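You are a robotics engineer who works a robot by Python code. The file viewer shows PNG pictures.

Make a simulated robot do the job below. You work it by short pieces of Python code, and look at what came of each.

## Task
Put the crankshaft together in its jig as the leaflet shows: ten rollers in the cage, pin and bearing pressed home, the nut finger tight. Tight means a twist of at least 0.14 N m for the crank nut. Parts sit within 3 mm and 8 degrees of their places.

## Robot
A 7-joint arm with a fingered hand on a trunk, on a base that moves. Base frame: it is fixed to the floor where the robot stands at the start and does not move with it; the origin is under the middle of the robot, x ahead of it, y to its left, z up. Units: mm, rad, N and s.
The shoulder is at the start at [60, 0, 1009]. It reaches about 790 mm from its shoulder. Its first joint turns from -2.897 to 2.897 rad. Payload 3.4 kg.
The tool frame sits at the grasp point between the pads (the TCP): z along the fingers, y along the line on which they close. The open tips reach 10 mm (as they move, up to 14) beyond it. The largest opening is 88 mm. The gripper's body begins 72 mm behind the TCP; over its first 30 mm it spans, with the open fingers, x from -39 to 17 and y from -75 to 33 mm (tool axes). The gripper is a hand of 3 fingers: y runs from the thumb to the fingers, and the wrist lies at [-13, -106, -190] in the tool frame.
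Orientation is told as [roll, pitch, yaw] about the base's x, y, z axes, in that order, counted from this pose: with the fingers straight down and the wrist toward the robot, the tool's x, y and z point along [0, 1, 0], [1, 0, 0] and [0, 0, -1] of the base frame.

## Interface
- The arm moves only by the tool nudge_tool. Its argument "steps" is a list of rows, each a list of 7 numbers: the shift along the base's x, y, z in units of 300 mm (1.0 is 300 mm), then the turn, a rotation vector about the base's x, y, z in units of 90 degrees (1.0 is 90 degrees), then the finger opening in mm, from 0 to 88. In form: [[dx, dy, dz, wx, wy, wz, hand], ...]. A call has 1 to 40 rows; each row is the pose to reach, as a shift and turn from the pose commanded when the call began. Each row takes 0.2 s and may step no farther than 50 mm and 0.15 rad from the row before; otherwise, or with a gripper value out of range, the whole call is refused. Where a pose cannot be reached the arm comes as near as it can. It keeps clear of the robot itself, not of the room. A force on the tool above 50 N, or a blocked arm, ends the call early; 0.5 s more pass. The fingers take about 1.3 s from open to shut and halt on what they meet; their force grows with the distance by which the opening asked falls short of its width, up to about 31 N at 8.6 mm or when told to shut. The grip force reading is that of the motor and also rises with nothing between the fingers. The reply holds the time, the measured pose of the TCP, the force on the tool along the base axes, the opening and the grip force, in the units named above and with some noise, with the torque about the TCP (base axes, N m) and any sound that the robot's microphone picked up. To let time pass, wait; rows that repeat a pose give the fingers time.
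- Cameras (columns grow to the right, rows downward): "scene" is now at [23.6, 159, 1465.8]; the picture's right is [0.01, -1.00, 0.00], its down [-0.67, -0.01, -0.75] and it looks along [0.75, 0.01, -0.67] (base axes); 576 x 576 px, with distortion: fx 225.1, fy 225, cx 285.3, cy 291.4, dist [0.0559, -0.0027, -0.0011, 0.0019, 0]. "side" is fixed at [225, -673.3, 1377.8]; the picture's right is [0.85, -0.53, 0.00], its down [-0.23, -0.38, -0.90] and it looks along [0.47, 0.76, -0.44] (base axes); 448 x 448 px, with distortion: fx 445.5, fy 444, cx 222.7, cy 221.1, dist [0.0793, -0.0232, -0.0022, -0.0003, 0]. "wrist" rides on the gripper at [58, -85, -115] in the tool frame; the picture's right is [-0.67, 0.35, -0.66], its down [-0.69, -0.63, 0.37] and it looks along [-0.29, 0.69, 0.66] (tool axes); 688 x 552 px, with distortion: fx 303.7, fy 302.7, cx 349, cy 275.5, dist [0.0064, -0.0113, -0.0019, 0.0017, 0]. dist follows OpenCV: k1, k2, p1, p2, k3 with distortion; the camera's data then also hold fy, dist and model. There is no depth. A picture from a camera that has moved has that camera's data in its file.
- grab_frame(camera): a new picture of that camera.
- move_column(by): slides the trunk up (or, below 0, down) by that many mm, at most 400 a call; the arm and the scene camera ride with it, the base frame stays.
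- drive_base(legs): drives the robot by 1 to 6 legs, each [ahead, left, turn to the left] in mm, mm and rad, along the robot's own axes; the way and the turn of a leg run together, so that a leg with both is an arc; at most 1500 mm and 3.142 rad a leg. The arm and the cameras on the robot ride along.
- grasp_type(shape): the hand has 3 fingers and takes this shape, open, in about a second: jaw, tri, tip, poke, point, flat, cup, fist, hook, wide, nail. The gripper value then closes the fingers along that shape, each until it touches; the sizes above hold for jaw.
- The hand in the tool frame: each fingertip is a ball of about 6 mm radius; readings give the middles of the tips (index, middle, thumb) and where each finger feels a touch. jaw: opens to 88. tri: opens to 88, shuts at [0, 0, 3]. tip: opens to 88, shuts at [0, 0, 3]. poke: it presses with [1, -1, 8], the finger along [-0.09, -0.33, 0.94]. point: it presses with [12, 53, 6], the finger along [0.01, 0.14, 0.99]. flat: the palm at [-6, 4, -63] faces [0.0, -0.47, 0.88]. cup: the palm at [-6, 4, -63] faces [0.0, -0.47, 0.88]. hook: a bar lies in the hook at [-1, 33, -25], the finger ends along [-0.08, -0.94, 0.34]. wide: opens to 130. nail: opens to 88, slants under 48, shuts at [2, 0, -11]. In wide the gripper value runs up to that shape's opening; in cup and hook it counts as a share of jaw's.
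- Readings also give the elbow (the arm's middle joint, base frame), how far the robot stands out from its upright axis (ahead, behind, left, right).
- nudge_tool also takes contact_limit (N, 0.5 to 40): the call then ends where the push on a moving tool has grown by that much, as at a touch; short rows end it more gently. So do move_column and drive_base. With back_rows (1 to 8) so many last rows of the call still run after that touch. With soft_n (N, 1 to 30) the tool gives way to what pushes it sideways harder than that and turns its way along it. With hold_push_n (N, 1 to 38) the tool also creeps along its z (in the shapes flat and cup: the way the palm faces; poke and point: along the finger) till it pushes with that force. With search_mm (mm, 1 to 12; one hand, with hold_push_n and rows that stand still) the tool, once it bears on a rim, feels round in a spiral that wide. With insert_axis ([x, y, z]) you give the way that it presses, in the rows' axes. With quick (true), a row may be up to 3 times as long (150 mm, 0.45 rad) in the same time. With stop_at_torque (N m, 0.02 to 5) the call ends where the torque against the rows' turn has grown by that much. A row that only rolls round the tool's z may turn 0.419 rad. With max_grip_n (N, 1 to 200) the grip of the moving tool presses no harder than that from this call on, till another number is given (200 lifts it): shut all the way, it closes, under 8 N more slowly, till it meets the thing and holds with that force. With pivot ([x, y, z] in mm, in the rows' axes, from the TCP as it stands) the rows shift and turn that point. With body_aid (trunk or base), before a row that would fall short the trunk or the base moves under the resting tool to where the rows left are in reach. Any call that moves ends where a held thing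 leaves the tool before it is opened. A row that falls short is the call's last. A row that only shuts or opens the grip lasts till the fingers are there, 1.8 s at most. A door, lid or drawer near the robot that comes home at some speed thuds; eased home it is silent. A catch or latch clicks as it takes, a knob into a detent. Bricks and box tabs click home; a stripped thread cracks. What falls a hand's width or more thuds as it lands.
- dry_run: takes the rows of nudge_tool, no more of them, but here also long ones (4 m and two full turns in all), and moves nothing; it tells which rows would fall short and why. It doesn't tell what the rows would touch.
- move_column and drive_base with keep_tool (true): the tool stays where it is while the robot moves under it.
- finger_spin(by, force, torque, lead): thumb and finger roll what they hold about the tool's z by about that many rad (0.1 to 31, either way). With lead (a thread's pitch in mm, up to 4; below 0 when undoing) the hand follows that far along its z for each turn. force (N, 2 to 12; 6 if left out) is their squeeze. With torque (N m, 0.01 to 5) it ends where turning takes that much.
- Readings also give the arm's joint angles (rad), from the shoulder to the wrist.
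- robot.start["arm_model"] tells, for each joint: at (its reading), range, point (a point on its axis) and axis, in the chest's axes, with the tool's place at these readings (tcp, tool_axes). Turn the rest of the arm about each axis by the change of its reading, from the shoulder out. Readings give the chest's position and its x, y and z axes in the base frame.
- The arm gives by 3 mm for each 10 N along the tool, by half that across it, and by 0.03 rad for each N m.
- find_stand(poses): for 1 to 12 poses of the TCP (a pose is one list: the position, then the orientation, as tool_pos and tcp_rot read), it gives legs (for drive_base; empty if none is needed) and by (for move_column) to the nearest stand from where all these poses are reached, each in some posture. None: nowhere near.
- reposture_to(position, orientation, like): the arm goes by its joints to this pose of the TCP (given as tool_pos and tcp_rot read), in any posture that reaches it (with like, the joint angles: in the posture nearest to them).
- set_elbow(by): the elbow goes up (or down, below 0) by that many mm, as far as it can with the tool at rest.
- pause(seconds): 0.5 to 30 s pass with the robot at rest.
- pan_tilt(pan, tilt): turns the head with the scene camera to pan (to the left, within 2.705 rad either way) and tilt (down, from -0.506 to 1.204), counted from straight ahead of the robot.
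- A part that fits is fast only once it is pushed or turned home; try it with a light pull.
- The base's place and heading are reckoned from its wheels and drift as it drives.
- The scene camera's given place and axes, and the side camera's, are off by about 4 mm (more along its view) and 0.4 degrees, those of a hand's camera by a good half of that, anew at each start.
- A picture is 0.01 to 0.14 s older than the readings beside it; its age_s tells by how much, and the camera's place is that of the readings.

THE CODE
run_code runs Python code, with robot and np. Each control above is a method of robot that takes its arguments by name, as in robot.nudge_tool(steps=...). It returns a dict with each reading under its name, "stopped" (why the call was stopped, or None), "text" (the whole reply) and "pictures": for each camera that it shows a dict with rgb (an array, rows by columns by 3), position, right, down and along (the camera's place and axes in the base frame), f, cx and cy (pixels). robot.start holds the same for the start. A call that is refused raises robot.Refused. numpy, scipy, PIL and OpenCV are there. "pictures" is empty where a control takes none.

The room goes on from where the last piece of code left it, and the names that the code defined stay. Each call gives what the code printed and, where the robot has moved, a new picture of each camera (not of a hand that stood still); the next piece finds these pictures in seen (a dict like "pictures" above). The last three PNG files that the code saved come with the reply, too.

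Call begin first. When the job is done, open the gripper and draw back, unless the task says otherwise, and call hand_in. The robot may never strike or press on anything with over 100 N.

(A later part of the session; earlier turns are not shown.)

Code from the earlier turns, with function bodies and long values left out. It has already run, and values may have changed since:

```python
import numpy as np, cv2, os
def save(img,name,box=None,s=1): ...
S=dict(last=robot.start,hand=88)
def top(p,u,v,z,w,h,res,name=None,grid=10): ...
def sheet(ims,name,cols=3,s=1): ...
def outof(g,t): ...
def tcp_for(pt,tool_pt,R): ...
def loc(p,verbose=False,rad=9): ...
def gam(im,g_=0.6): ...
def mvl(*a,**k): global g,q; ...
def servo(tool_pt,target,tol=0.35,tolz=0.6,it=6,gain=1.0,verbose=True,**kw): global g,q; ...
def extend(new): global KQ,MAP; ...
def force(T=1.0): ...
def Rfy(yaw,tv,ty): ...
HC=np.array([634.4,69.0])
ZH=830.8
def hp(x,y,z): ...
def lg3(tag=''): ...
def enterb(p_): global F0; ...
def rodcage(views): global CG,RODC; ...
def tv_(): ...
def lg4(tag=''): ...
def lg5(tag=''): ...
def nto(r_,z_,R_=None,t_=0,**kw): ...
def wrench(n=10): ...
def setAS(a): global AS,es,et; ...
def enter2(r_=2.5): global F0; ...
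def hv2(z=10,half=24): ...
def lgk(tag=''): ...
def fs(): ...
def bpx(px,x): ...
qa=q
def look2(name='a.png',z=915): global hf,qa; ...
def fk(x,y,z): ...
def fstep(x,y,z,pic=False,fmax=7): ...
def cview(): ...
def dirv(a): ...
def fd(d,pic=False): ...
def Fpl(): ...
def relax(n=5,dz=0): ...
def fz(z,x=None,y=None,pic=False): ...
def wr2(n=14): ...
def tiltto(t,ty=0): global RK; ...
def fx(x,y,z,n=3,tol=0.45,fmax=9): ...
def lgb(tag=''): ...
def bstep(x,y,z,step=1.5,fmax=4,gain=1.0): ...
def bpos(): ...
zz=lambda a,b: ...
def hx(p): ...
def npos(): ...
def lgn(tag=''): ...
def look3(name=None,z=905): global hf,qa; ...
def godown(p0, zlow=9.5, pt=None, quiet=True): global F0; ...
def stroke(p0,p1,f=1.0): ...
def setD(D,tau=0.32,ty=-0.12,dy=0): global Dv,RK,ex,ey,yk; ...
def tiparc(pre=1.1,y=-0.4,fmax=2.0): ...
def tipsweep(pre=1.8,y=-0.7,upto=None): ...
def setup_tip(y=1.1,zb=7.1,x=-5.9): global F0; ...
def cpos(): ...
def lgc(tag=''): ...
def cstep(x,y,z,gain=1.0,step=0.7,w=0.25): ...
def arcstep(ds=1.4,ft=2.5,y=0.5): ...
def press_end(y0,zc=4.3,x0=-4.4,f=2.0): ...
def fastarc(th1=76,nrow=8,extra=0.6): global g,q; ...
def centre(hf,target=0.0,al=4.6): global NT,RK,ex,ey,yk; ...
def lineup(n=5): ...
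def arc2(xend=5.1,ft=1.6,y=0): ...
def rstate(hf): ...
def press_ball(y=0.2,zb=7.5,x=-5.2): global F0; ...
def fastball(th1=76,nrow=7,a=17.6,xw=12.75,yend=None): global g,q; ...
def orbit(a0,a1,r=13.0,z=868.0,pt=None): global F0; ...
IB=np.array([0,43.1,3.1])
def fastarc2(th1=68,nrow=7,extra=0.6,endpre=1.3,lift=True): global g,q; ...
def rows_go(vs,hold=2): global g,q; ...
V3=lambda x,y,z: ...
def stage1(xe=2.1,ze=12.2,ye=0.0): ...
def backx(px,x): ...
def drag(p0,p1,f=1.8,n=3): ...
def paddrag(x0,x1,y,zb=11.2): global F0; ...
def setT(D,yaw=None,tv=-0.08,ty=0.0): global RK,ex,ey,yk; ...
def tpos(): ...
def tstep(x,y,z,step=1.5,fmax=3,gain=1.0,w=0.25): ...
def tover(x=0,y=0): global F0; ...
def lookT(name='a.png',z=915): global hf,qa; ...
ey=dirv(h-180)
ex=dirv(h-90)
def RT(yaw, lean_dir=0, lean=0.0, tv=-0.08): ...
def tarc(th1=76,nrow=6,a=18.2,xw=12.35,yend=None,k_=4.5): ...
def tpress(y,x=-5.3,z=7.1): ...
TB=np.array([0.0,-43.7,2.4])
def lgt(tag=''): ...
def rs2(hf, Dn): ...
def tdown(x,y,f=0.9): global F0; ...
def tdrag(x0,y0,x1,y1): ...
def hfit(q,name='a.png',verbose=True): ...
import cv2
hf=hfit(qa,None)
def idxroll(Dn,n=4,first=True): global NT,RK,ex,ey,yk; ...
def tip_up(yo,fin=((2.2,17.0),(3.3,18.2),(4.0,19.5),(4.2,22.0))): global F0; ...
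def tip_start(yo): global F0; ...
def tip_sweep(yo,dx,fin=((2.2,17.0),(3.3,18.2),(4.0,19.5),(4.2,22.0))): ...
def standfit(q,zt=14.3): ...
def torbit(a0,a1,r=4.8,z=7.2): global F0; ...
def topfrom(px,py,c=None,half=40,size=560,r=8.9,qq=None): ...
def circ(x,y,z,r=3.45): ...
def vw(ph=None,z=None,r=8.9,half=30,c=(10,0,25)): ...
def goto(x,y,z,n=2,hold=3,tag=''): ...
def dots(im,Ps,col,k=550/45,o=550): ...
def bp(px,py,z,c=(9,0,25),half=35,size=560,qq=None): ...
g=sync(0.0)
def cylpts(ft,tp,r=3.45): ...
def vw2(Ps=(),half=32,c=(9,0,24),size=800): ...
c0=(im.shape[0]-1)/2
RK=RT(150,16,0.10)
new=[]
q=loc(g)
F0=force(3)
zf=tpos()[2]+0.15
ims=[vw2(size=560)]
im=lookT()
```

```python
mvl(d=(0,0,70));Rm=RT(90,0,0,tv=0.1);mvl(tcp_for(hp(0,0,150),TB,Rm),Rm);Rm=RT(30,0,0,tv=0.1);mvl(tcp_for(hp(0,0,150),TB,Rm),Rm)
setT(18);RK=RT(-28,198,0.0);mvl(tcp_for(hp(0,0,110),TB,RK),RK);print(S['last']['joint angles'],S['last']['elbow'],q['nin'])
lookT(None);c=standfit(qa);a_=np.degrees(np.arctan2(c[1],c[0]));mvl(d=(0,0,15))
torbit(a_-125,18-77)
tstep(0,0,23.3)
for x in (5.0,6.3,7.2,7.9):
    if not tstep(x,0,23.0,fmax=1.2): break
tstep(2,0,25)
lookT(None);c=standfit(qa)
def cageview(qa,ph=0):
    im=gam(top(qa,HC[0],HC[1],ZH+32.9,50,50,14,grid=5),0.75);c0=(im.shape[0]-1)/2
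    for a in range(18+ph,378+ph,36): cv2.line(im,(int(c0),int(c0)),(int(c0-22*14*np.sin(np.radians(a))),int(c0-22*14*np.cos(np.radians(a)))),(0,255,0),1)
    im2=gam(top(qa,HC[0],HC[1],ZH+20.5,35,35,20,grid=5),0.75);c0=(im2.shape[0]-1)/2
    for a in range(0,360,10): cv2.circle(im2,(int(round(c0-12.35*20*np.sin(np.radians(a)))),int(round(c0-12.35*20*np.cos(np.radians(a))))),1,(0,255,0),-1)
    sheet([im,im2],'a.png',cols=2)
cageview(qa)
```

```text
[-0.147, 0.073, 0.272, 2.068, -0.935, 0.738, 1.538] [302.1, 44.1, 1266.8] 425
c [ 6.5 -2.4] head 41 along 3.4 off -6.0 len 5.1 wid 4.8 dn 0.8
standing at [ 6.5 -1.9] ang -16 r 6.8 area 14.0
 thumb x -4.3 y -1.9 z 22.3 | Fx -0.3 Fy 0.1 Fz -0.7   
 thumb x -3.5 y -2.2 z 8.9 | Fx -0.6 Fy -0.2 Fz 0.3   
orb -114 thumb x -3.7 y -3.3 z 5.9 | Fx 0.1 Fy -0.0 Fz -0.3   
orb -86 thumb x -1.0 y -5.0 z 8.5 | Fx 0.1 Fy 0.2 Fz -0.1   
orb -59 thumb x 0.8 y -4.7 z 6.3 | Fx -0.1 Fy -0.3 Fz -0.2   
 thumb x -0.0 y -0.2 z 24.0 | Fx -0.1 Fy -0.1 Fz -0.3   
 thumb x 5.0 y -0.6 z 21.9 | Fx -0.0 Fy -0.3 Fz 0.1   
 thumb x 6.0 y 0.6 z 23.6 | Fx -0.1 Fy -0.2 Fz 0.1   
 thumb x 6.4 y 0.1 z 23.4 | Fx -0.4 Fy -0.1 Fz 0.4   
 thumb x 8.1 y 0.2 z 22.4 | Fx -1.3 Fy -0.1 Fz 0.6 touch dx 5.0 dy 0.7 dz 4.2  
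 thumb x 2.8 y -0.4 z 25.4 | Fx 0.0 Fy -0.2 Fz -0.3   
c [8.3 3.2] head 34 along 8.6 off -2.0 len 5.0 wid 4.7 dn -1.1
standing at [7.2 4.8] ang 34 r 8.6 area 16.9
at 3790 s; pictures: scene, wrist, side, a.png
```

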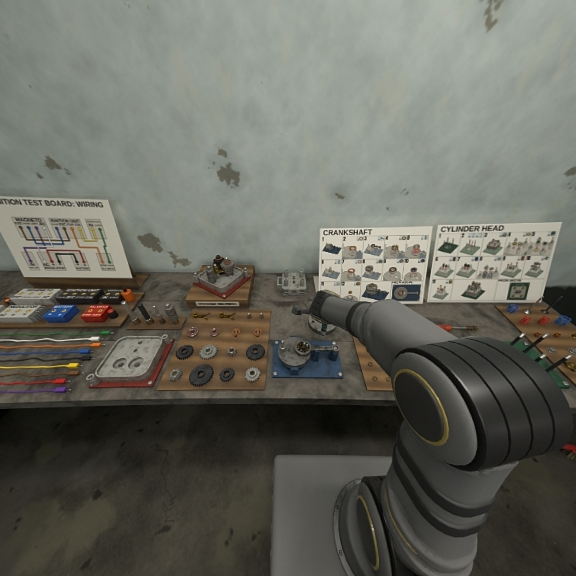

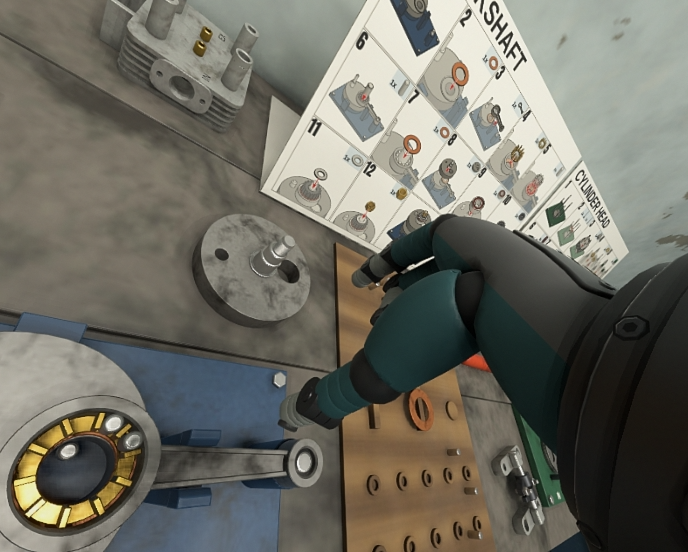

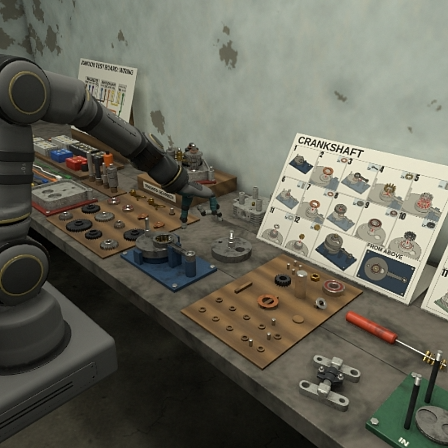

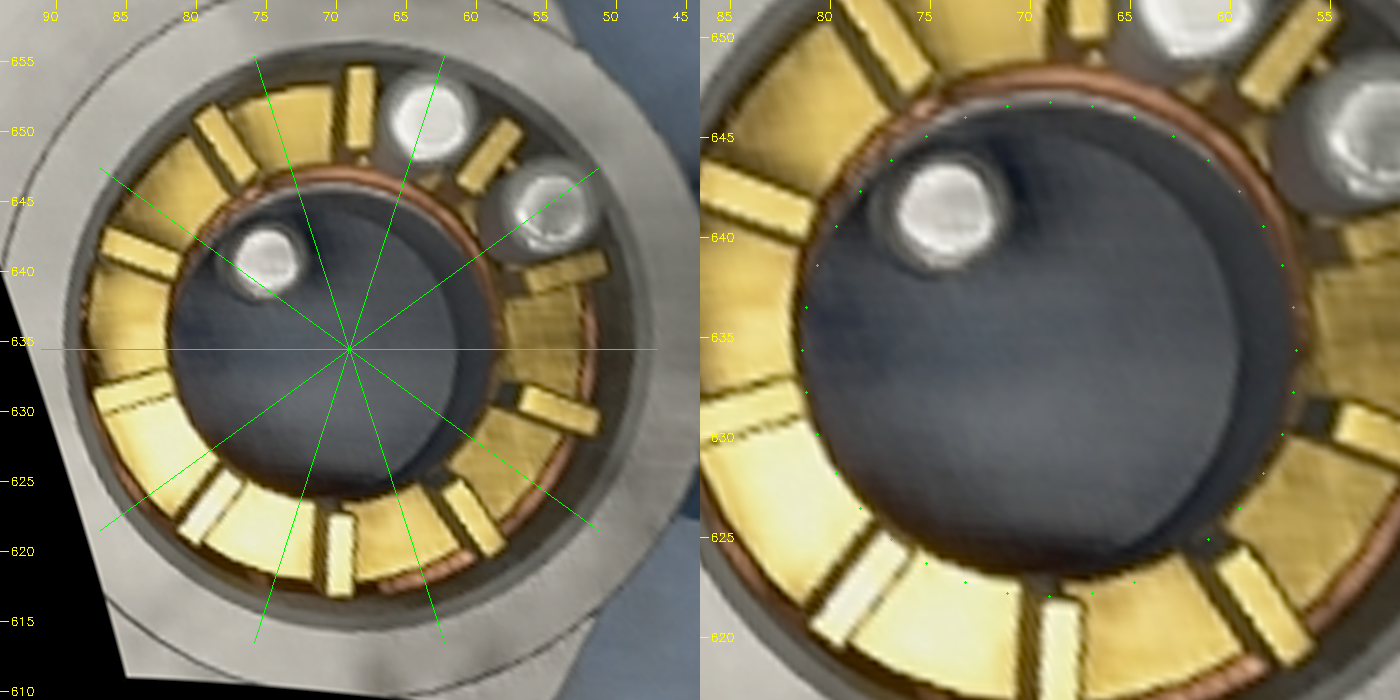

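```python
mvl(d=(0,0,15));torbit(160,112,r=4.0)
tstep(0,0,23.3)
for x in (5.0,6.5,7.4,8.0):
    if not tstep(x,-0.3,22.8,fmax=1.0): break
tstep(2,0,25)
lookT(None);c=standfit(qa);cageview(qa,-3)
```

```text
thumb x -3.2 y 2.6 z 21.9 | Fx -0.2 Fy -0.3 Fz -0.5   
 thumb x -4.0 y 3.7 z 7.5 | Fx -0.2 Fy -0.6 Fz -0.2   
orb 136 thumb x -1.8 y 4.1 z 7.6 | Fx -0.0 Fy -0.1 Fz -0.6   
orb 112 thumb x -0.5 y 3.8 z 7.1 | Fx -0.6 Fy -0.3 Fz 0.2 touch dx 5.0 dy -1.1 dz 4.2  
 thumb x 0.6 y 0.1 z 22.8 | Fx 0.2 Fy -0.5 Fz -0.1   
 thumb x 4.9 y -0.2 z 23.5 | Fx -0.2 Fy -0.2 Fz -0.2   
 thumb x 6.7 y -0.1 z 22.3 | Fx -0.5 Fy -0.0 Fz -0.1 touch dx 5.7 dy -0.6 dz -2.5  
 thumb x 7.3 y -0.8 z 23.0 | Fx -0.2 Fy -0.2 Fz 0.1   
 thumb x 8.6 y -0.1 z 22.8 | Fx -1.0 Fy -0.1 Fz 0.2 touch dx 4.6 dy -1.4 dz 1.0  
 thumb x 1.4 y -0.2 z 25.1 | Fx 0.0 Fy -0.2 Fz -0.1   
c [9.3 2. ] head 47 along 7.9 off -5.4 len 4.9 wid 4.7 dn -1.2
standing at [7.9 3.6] ang 25 r 8.7 area 16.9
at 3817 s; pictures: scene, wrist, side, a.png
```

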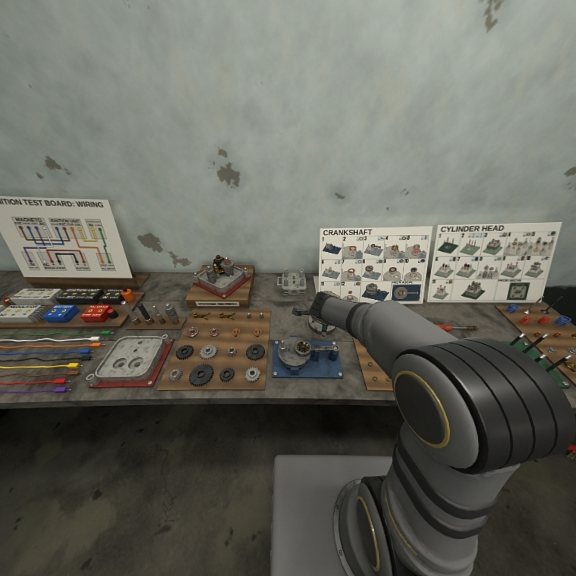

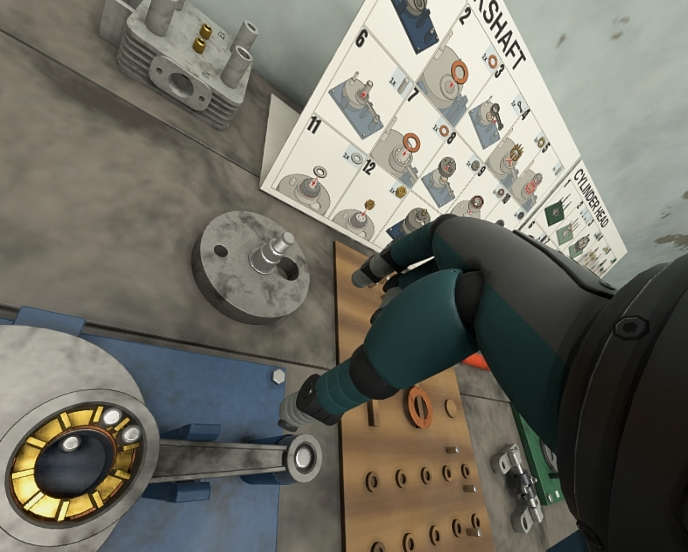

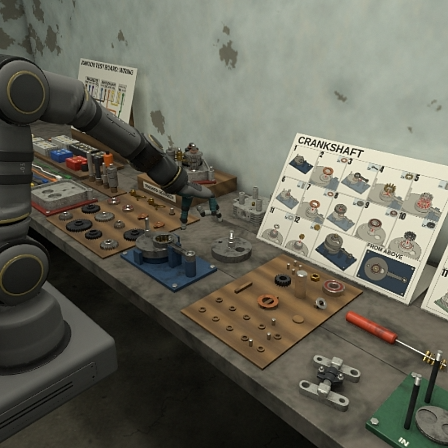

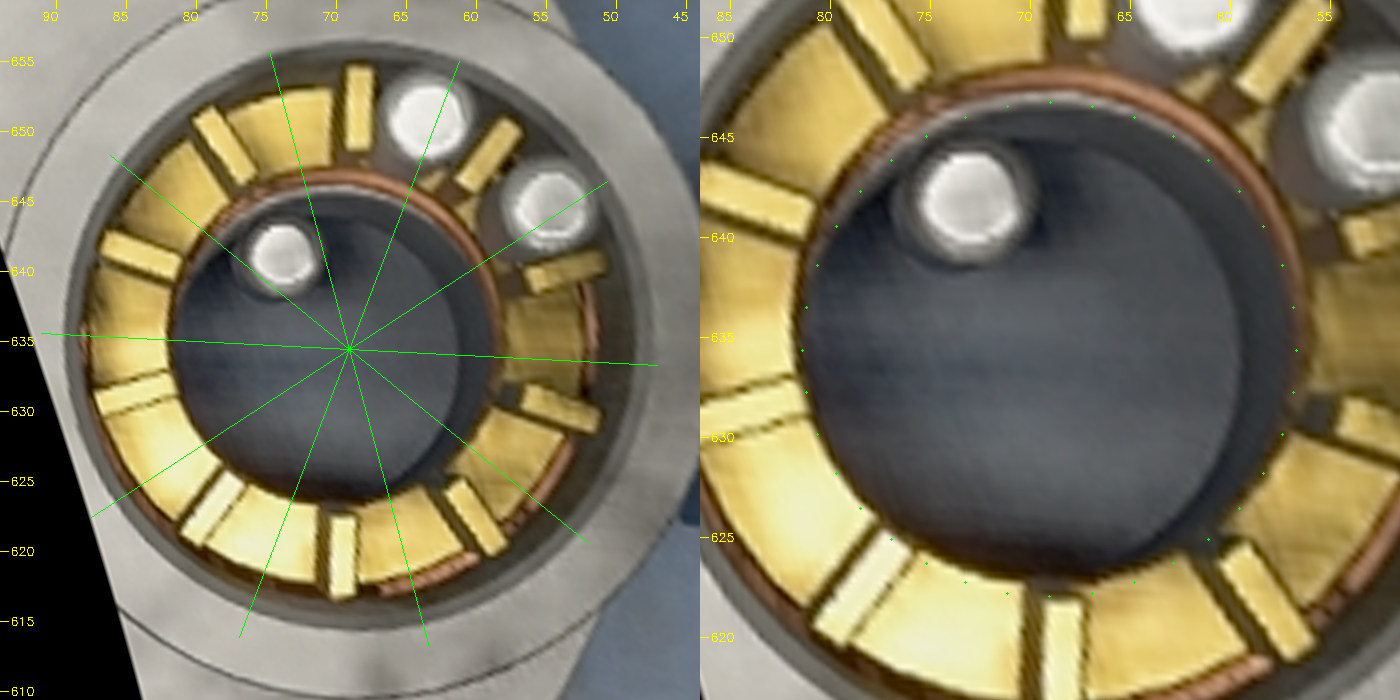

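```python
setT(15);RK=RT(-28,195,0.09);mvl(d=(0,0,15));tover(0,1.5)
mvl(d=fk(-0.3,2,28)-outof(q,TB),step=4);servo(TB,fk(-0.7,2.6,21),tol=0.5,tolz=1.5,it=3,gain=0.8,verbose=False);F0=force(3)
tstep(-0.9,3.0,12,step=2,gain=0.95);tstep(-0.8,3.2,6.4,step=1.5,gain=0.95)
for x in (0.2,0.8,1.4,2.0):
    goto(x,3.2,6.1,n=1,hold=4)
    if (fs()-F0)@ex<-2.0: break
b=tpos();goto(b[0]+0.1,0.0,6.1,n=3,hold=4);F=force(1.5)-F0;lgt('held')
def vr(ph,z,r=8.9,tilt=0):
    a=np.radians(ph);t=np.radians(tilt);tp=np.array([r*np.cos(a),r*np.sin(a),z]);return vw2(cylpts(tp-14.2*np.array([np.sin(t),0,np.cos(t)]),tp),size=560)
ims=[vr(0,14.3)];z0=tpos()[2]
for z in (9,11.5,14):
    b=tpos();F=fs()-F0
    if F@ex>-1.2: break
    goto(b[0]+np.clip(0.3*(3.2+F@ex),-0.5,0.5),np.clip(-1.0*(F@ey),-0.8,0.8),z,n=1,hold=5);ims.append(vr(0,tpos()[2]-z0+14.3))
sheet(ims,'a.png',cols=4,s=0.85)
```

```text
over thumb x -0.1 y 0.9 z 45.5 | Fx 0.0 Fy 0.0 Fz 0.0   
 thumb x -0.8 y 2.3 z 12.5 | Fx -0.2 Fy -0.1 Fz 0.1   
 thumb x -0.6 y 3.3 z 6.4 | Fx 0.1 Fy -0.4 Fz -0.0   
 thumb x 0.2 y 3.7 z 6.3 | Fx -0.1 Fy -0.1 Fz -0.0   
 thumb x 0.8 y 3.2 z 6.0 | Fx -0.1 Fy -0.0 Fz 0.3 touch dx 2.8 dy -0.8 dz -0.0  
 thumb x 1.6 y 3.2 z 6.6 | Fx -0.7 Fy 0.3 Fz -0.2 touch dx 4.7 dy -0.2 dz -0.1  
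 thumb x 1.6 y 3.5 z 5.7 | Fx -1.3 Fy 0.4 Fz 1.1 touch dx 1.1 dy -1.5 dz -0.9  
 thumb x 1.8 y -0.5 z 6.6 | Fx -2.2 Fy 0.9 Fz -0.2 touch dx 2.6 dy -1.1 dz 0.4  
held thumb x 1.8 y -0.5 z 6.6 | Fx -3.3 Fy 1.0 Fz 0.2 touch dx 3.8 dy -1.1 dz 1.4  
 thumb x 0.6 y -0.0 z 9.2 | Fx -3.7 Fy 0.9 Fz 0.1 touch dx 3.7 dy -1.0 dz 0.9  
 thumb x 0.8 y -1.5 z 10.5 | Fx -3.5 Fy 0.9 Fz -0.4 touch dx 3.4 dy -0.8 dz -0.3  
 thumb x 0.4 y -0.5 z 14.9 | Fx -4.3 Fy 0.8 Fz -0.0 touch dx 4.3 dy -1.0 dz 0.9
at 3844 s; pictures: scene, wrist, side, a.png
```

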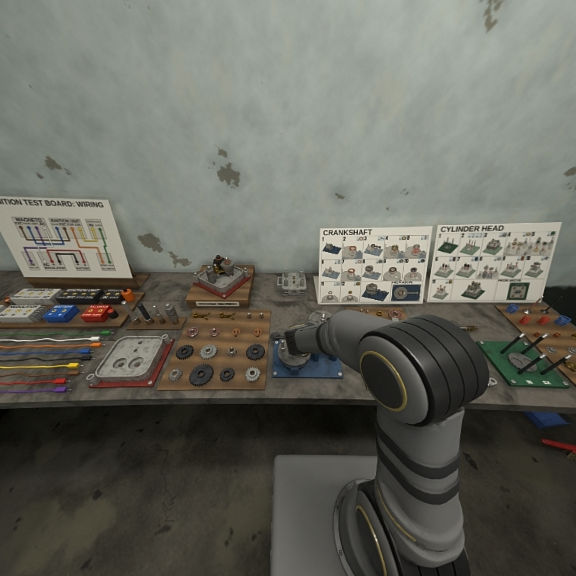

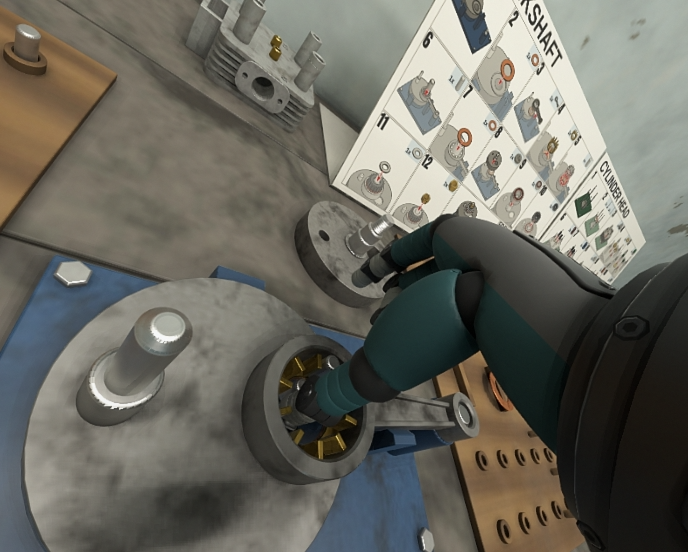

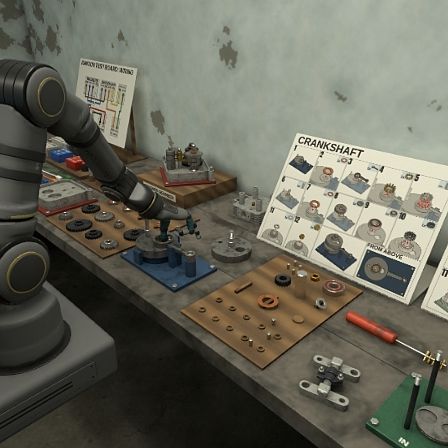

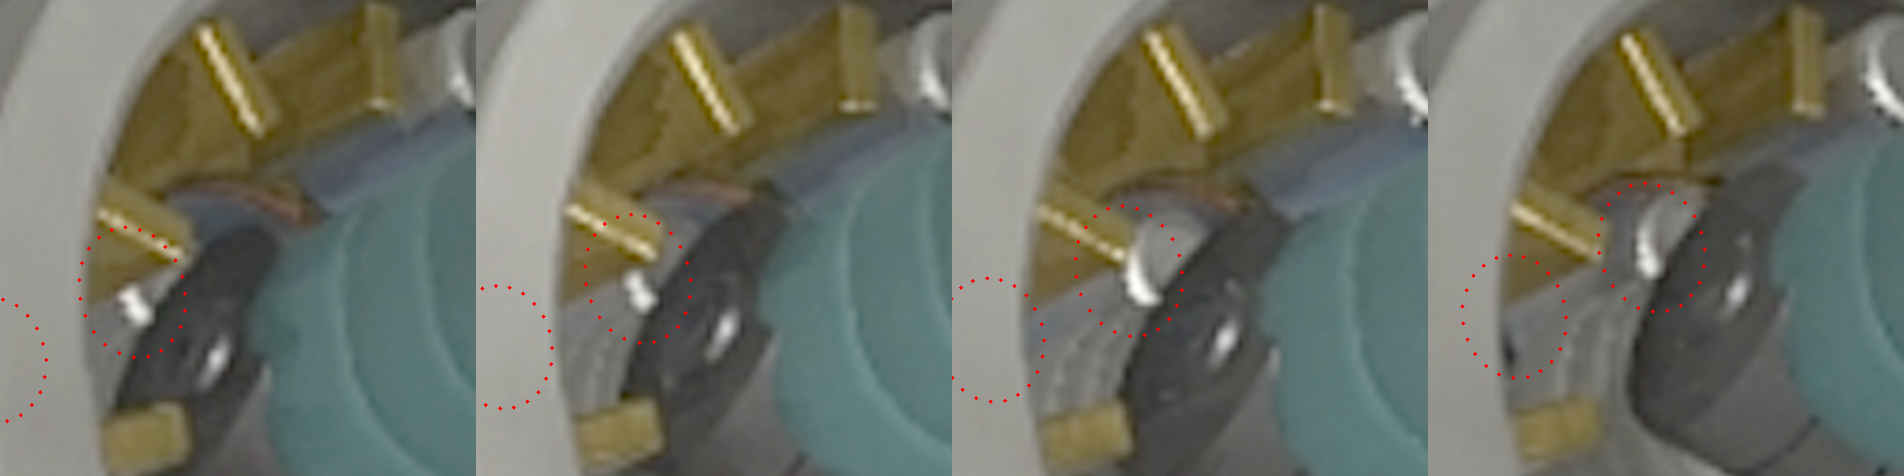

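```python
def hold_(T=1.5): F=force(T)-F0;lgt('held ang %.0f'%np.degrees(np.arctan2(-(F@ey),-(F@ex))));return F
goto(0.4,-2.0,14.5,n=1,hold=3);F=hold_();ims=[vr(0,tpos()[2]-z0+14.3)]
goto(0.4,-2.0,10,n=2,hold=3);F=hold_();ims.append(vr(0,tpos()[2]-z0+14.3))
if F@ex<-1.5:
    goto(0.4,-2.0 if F@ey>0.3 else -0.5,14.5,n=2,hold=3);F=hold_();ims.append(vr(0,tpos()[2]-z0+14.3))
    goto(0.4,0,14.5,n=1,hold=3);F=hold_();ims.append(vr(0,tpos()[2]-z0+14.3))
sheet(ims,'a.png',cols=4,s=0.85)
```

```text
thumb x 0.7 y -2.3 z 14.6 | Fx -4.0 Fy 1.2 Fz 0.1 touch dx 3.9 dy -0.4 dz 0.1  
held ang -8 thumb x 0.7 y -2.3 z 14.6 | Fx -4.0 Fy 0.6 Fz 0.6 touch dx 3.8 dy 0.7 dz -0.1  
 thumb x 1.7 y -2.3 z 9.3 | Fx -1.0 Fy 0.3 Fz 0.6 touch dx 9.4 dy -1.4 dz -0.0  
held ang 146 thumb x 1.7 y -2.3 z 9.3 | Fx 0.1 Fy -0.1 Fz -0.1
at 3850 s; pictures: scene, wrist, side, a.png
```

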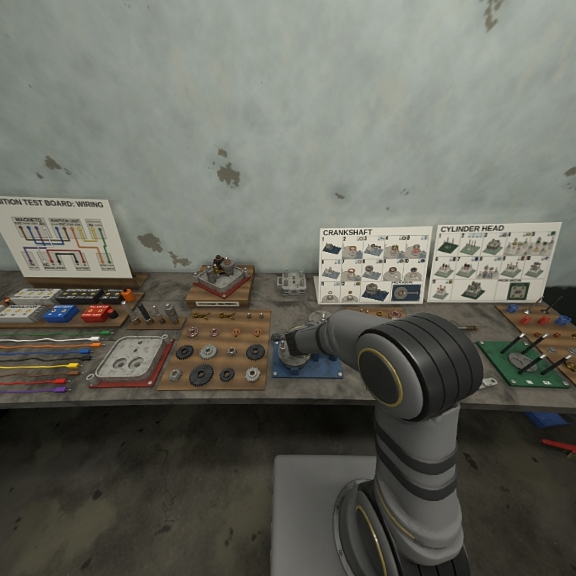

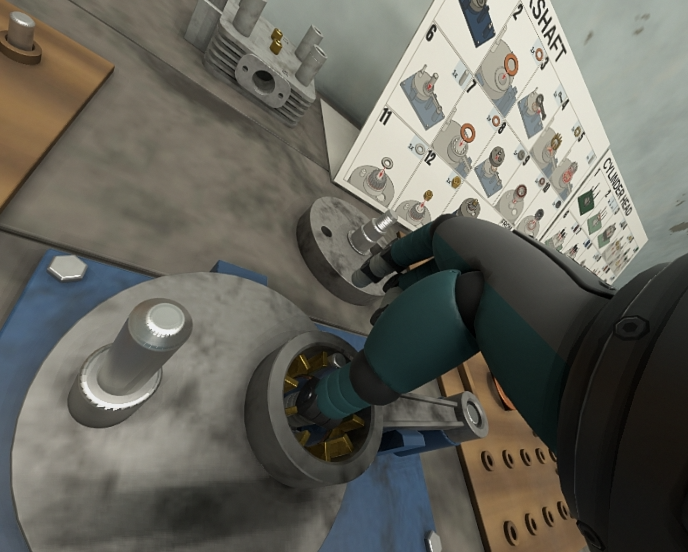

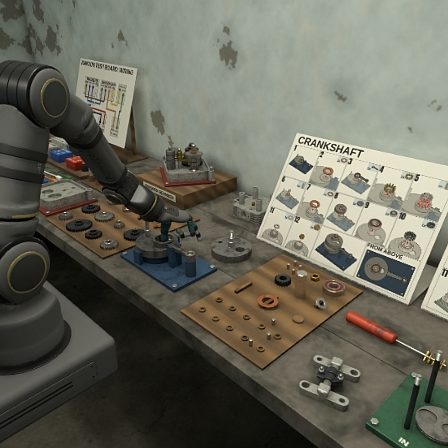

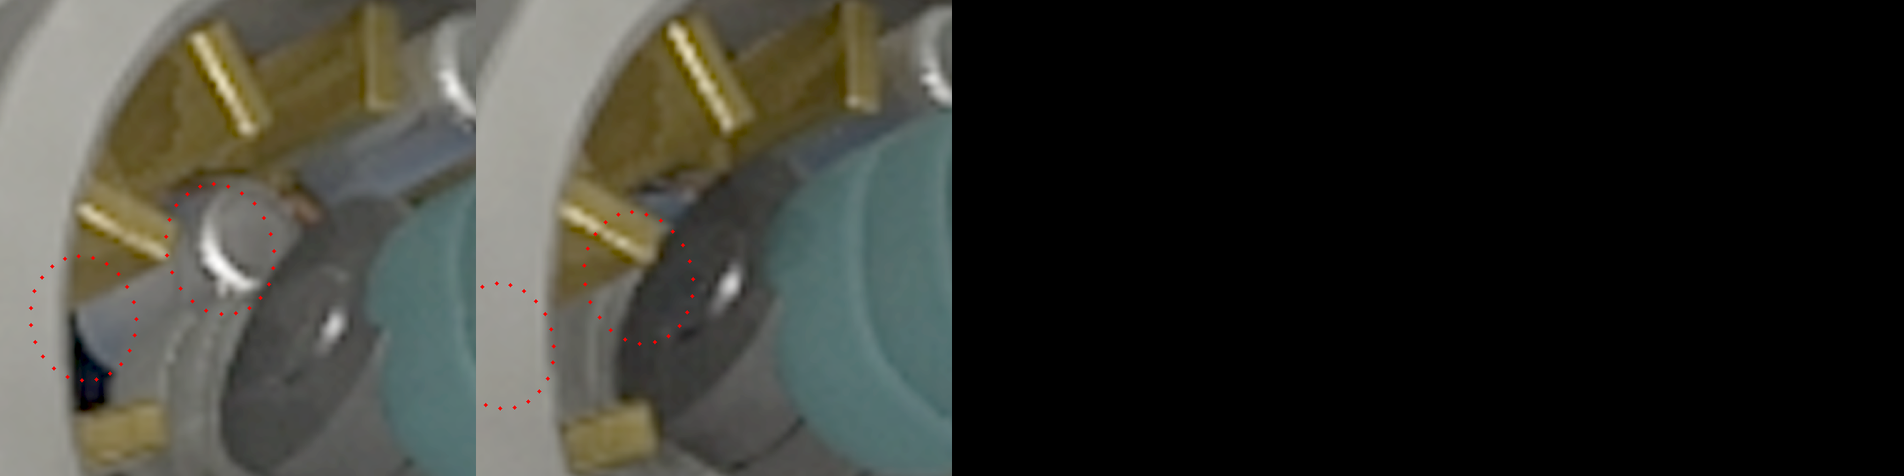

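```python
print(S['last']['fingertips'])
goto(1,-1,18,n=3);goto(0,0,40,n=4);print(S['last']['fingertips'])
im=lookT()
```

```text
[[0.1, 42.3, 3.5], [-8.2, -3.1, -40.4], [0.1, -44.1, 3.3]]
 thumb x 0.6 y -1.1 z 18.1 | Fx -0.2 Fy -0.2 Fz -0.2   
 thumb x -0.8 y -0.6 z 40.6 | Fx 0.2 Fy 0.2 Fz 0.5   
[[0.1, 42.3, 3.5], [-8.2, -3.1, -40.4], [0.1, -44.1, 3.3]]
c [-6.  -0.5] head 256 along 1.9 off -5.7 len 12.6 wid 1.3 dn 0.1
at 3856 s; pictures: scene, wrist, side, a.png
```

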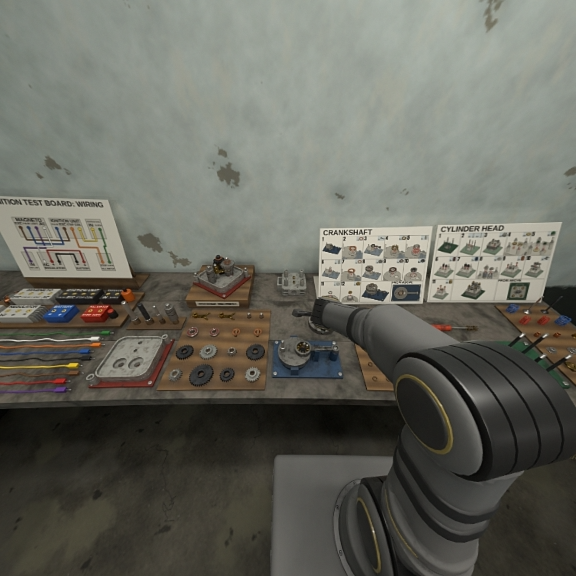

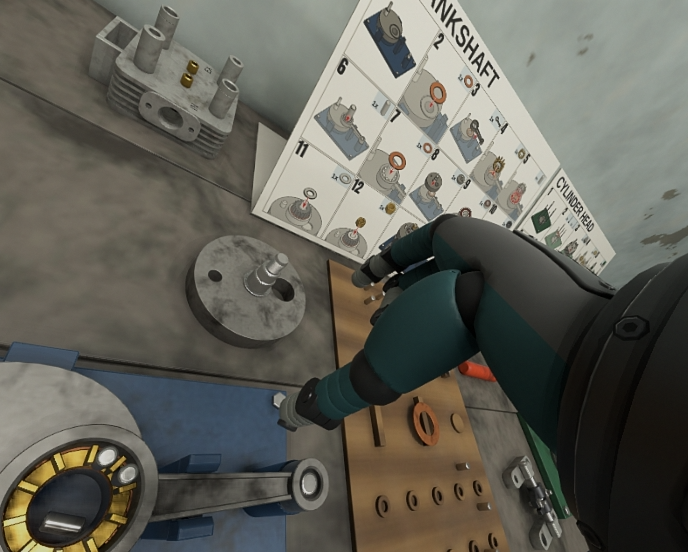

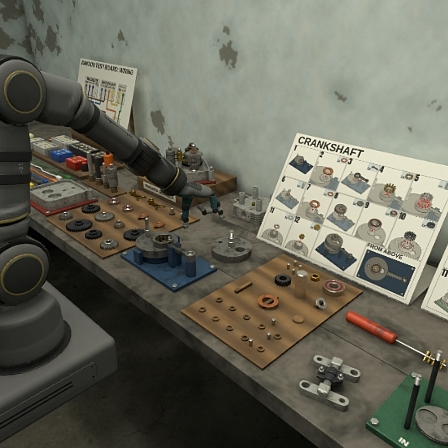

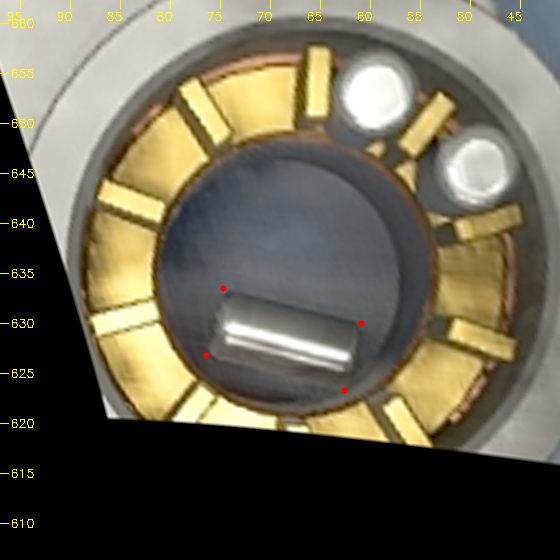

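```python
mvl(d=(0,0,70));Rm=RT(30,0,0,tv=0.2);mvl(tcp_for(hp(0,0,150),TB,Rm),Rm)
RK=Rfy(np.radians(76),0.4,0.12);mvl(tcp_for(hp(0,0,110),IB,RK),RK);ims=[look3()];print(S['last']['joint angles'])
ims+=idxroll(76,n=4);print(rs2(hf,76));sheet(ims,'a.png',cols=5,s=0.6)
```

```text
c [-6.  -0.6] head 256 along 2.0 off -5.7 len 12.3 wid 2.2 dn 0.3
[-0.049, 0.545, 0.215, 1.391, 0.159, 1.197, -1.082]
state 76 off 5.7 al -2.0
down nail [-6.7 -0.1  5.2] F [ 0.4 -0.   0.9] [[4.6, 41.0, 4.7], None, None] 
end  nail [-2.4 -1.2  5.6] F [-0.3  0.   0.4] [None, None, None] 
c [ 3.3 -4.7] head 251 along 3.4 off 4.6 len 12.5 wid 2.3 dn 0.5
state 71 off -4.6 al -3.4
down nail [ 4.8 -3.3  6.8] F [-0.3  0.4  1.3] [None, None, None] 
end  nail [ 0.7 -1.9  6.7] F [ 0.   0.1 -0. ] [None, None, None] 
c [ 2.2 -4.8] head 251 along 3.8 off 3.7 len 12.3 wid 2.2 dn 0.4
state 71 off -3.7 al -3.8
down nail [ 4.8 -2.7  7. ] F [0.5 0.4 1. ] [None, None, None] 
end  nail [-1.1 -2.2  7.2] F [ 0.  -0.   0.2] [None, None, None] 
c [ 1.8 -4.7] head 251 along 3.9 off 3.2 len 12.4 wid 2.3 dn 0.5
state 71 off -3.2 al -3.9
down nail [ 3.7 -3.2  6.6] F [0.6 0.3 2.4] [None, None, None] 
end  nail [-0.5 -1.3  6.1] F [0.4 0.1 4. ] [None, None, None] 
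c [-1.4 -4.7] head 249 along 4.9 off 0.3 len 12.5 wid 2.2 dn 0.5
(np.float64(69.28468747080211), np.float64(-0.33056053253154244), np.float64(-4.938829069436262))
at 3977 s; pictures: scene, wrist, side, a.png
```

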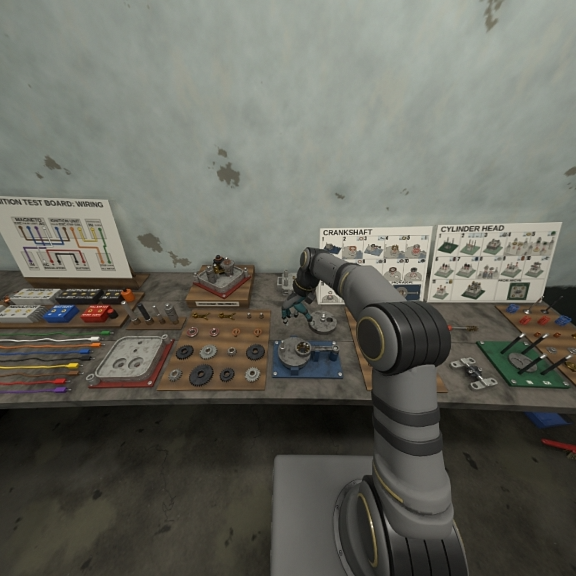

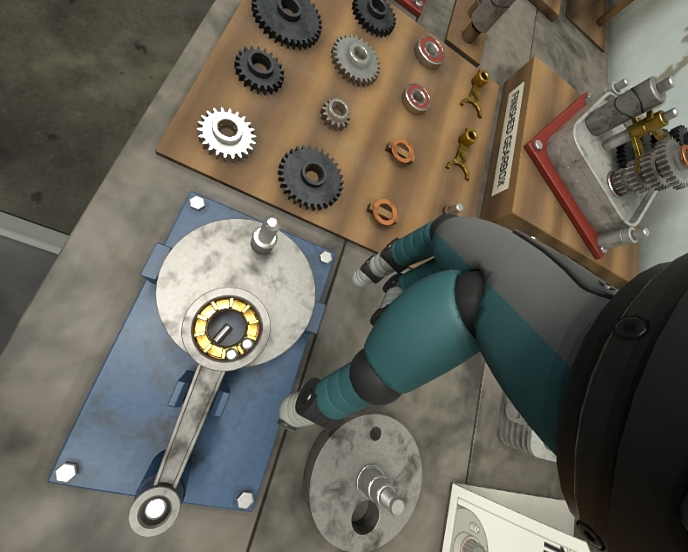

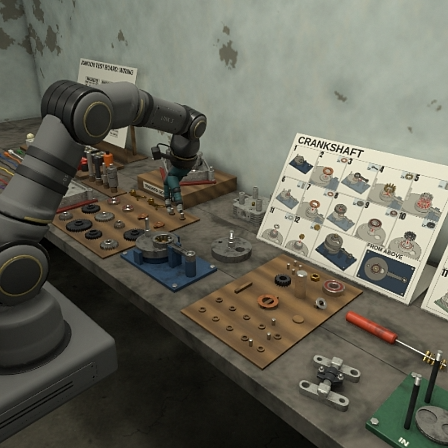

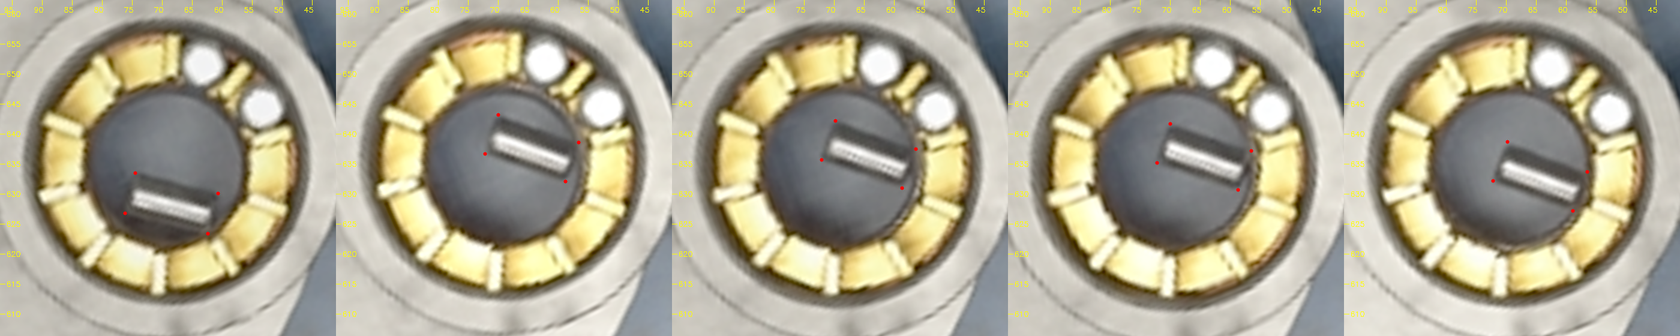

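```python
mvl(d=(0,0,990-outof(q,IB)[2]));Rm=RT(20,0,0,tv=0.1);mvl(tcp_for(hp(0,0,150),TB,Rm),Rm)
h,off,al=rs2(hf,-111);setT(h);RK=RT(-40,h,0.02);mvl(tcp_for(hp(0,0,110),TB,RK),RK);print(S['last']['joint angles'],q['nin'])
im0=lookT(None);h,off,al=rs2(hf,h);print(h,off,al);setT(h);RK=RT(-40,h,0.02);mvl(d=(0,0,15))
dx=tip_start(off);print(dx)
if dx is not None: ok=tip_sweep(off,dx)
mvl(d=-2*ex+np.array([0,0,6]),step=3,hold=1)
im1=lookT(None);sheet([im0,im1],'a.png',cols=2)
```

```text
[-0.271, 0.108, 0.171, 2.018, -0.904, 0.888, 1.695] 424
c [-1.6 -4.5] head 250 along 4.8 off 0.1 len 12.3 wid 1.1 dn 0.1
-110.14023858962427 0.054628627548633894 4.785158097273006
over thumb x -2.4 y -0.3 z 45.3 | Fx 0.0 Fy 0.0 Fz 0.0   
set thumb x -5.2 y 0.2 z 14.4 | Fx 0.0 Fy 0.0 Fz 0.0   
 thumb x -5.3 y -0.3 z 10.5 | Fx -0.1 Fy 0.0 Fz 0.1   
 thumb x -4.9 y 0.2 z 6.9 | Fx -0.4 Fy 0.2 Fz 0.1   
 thumb x -4.9 y 1.0 z 5.6 | Fx -0.4 Fy -0.2 Fz -0.5   
 thumb x -5.2 y -0.3 z 5.4 | Fx -0.5 Fy 0.0 Fz 0.1 touch dx 0.7 dy -0.5 dz -2.9  
 thumb x -5.2 y -0.2 z 5.3 | Fx -0.4 Fy 0.2 Fz 0.3 touch dx -0.4 dy -0.7 dz -3.1  
 thumb x -5.2 y -0.2 z 5.3 | Fx -0.8 Fy 0.7 Fz 2.9 touch dx -1.9 dy -2.9 dz -4.9  
 thumb x -3.7 y -0.4 z 5.3 | Fx -2.2 Fy 0.7 Fz 1.4 touch dx 0.4 dy -2.8 dz -2.5  
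 thumb x -3.6 y -0.3 z 5.2 | Fx -3.1 Fy 0.5 Fz 2.4 touch dx -0.4 dy -4.1 dz -2.6  
-0.1973537170291791
s1 thumb x -0.9 y 0.9 z 14.0 | Fx -1.1 Fy 0.3 Fz 1.0 touch dx 1.6 dy 0.2 dz -3.1  
normal offset -0.6359056593169331
fin thumb x 4.9 y 0.1 z 20.6 | Fx -0.0 Fy -0.5 Fz -0.3   
c [ 1.9 -3.7] head 21 along 0.4 off -4.1 len 12.5 wid 1.9 dn 0.0
at 4014 s; pictures: scene, wrist, side, a.png
```

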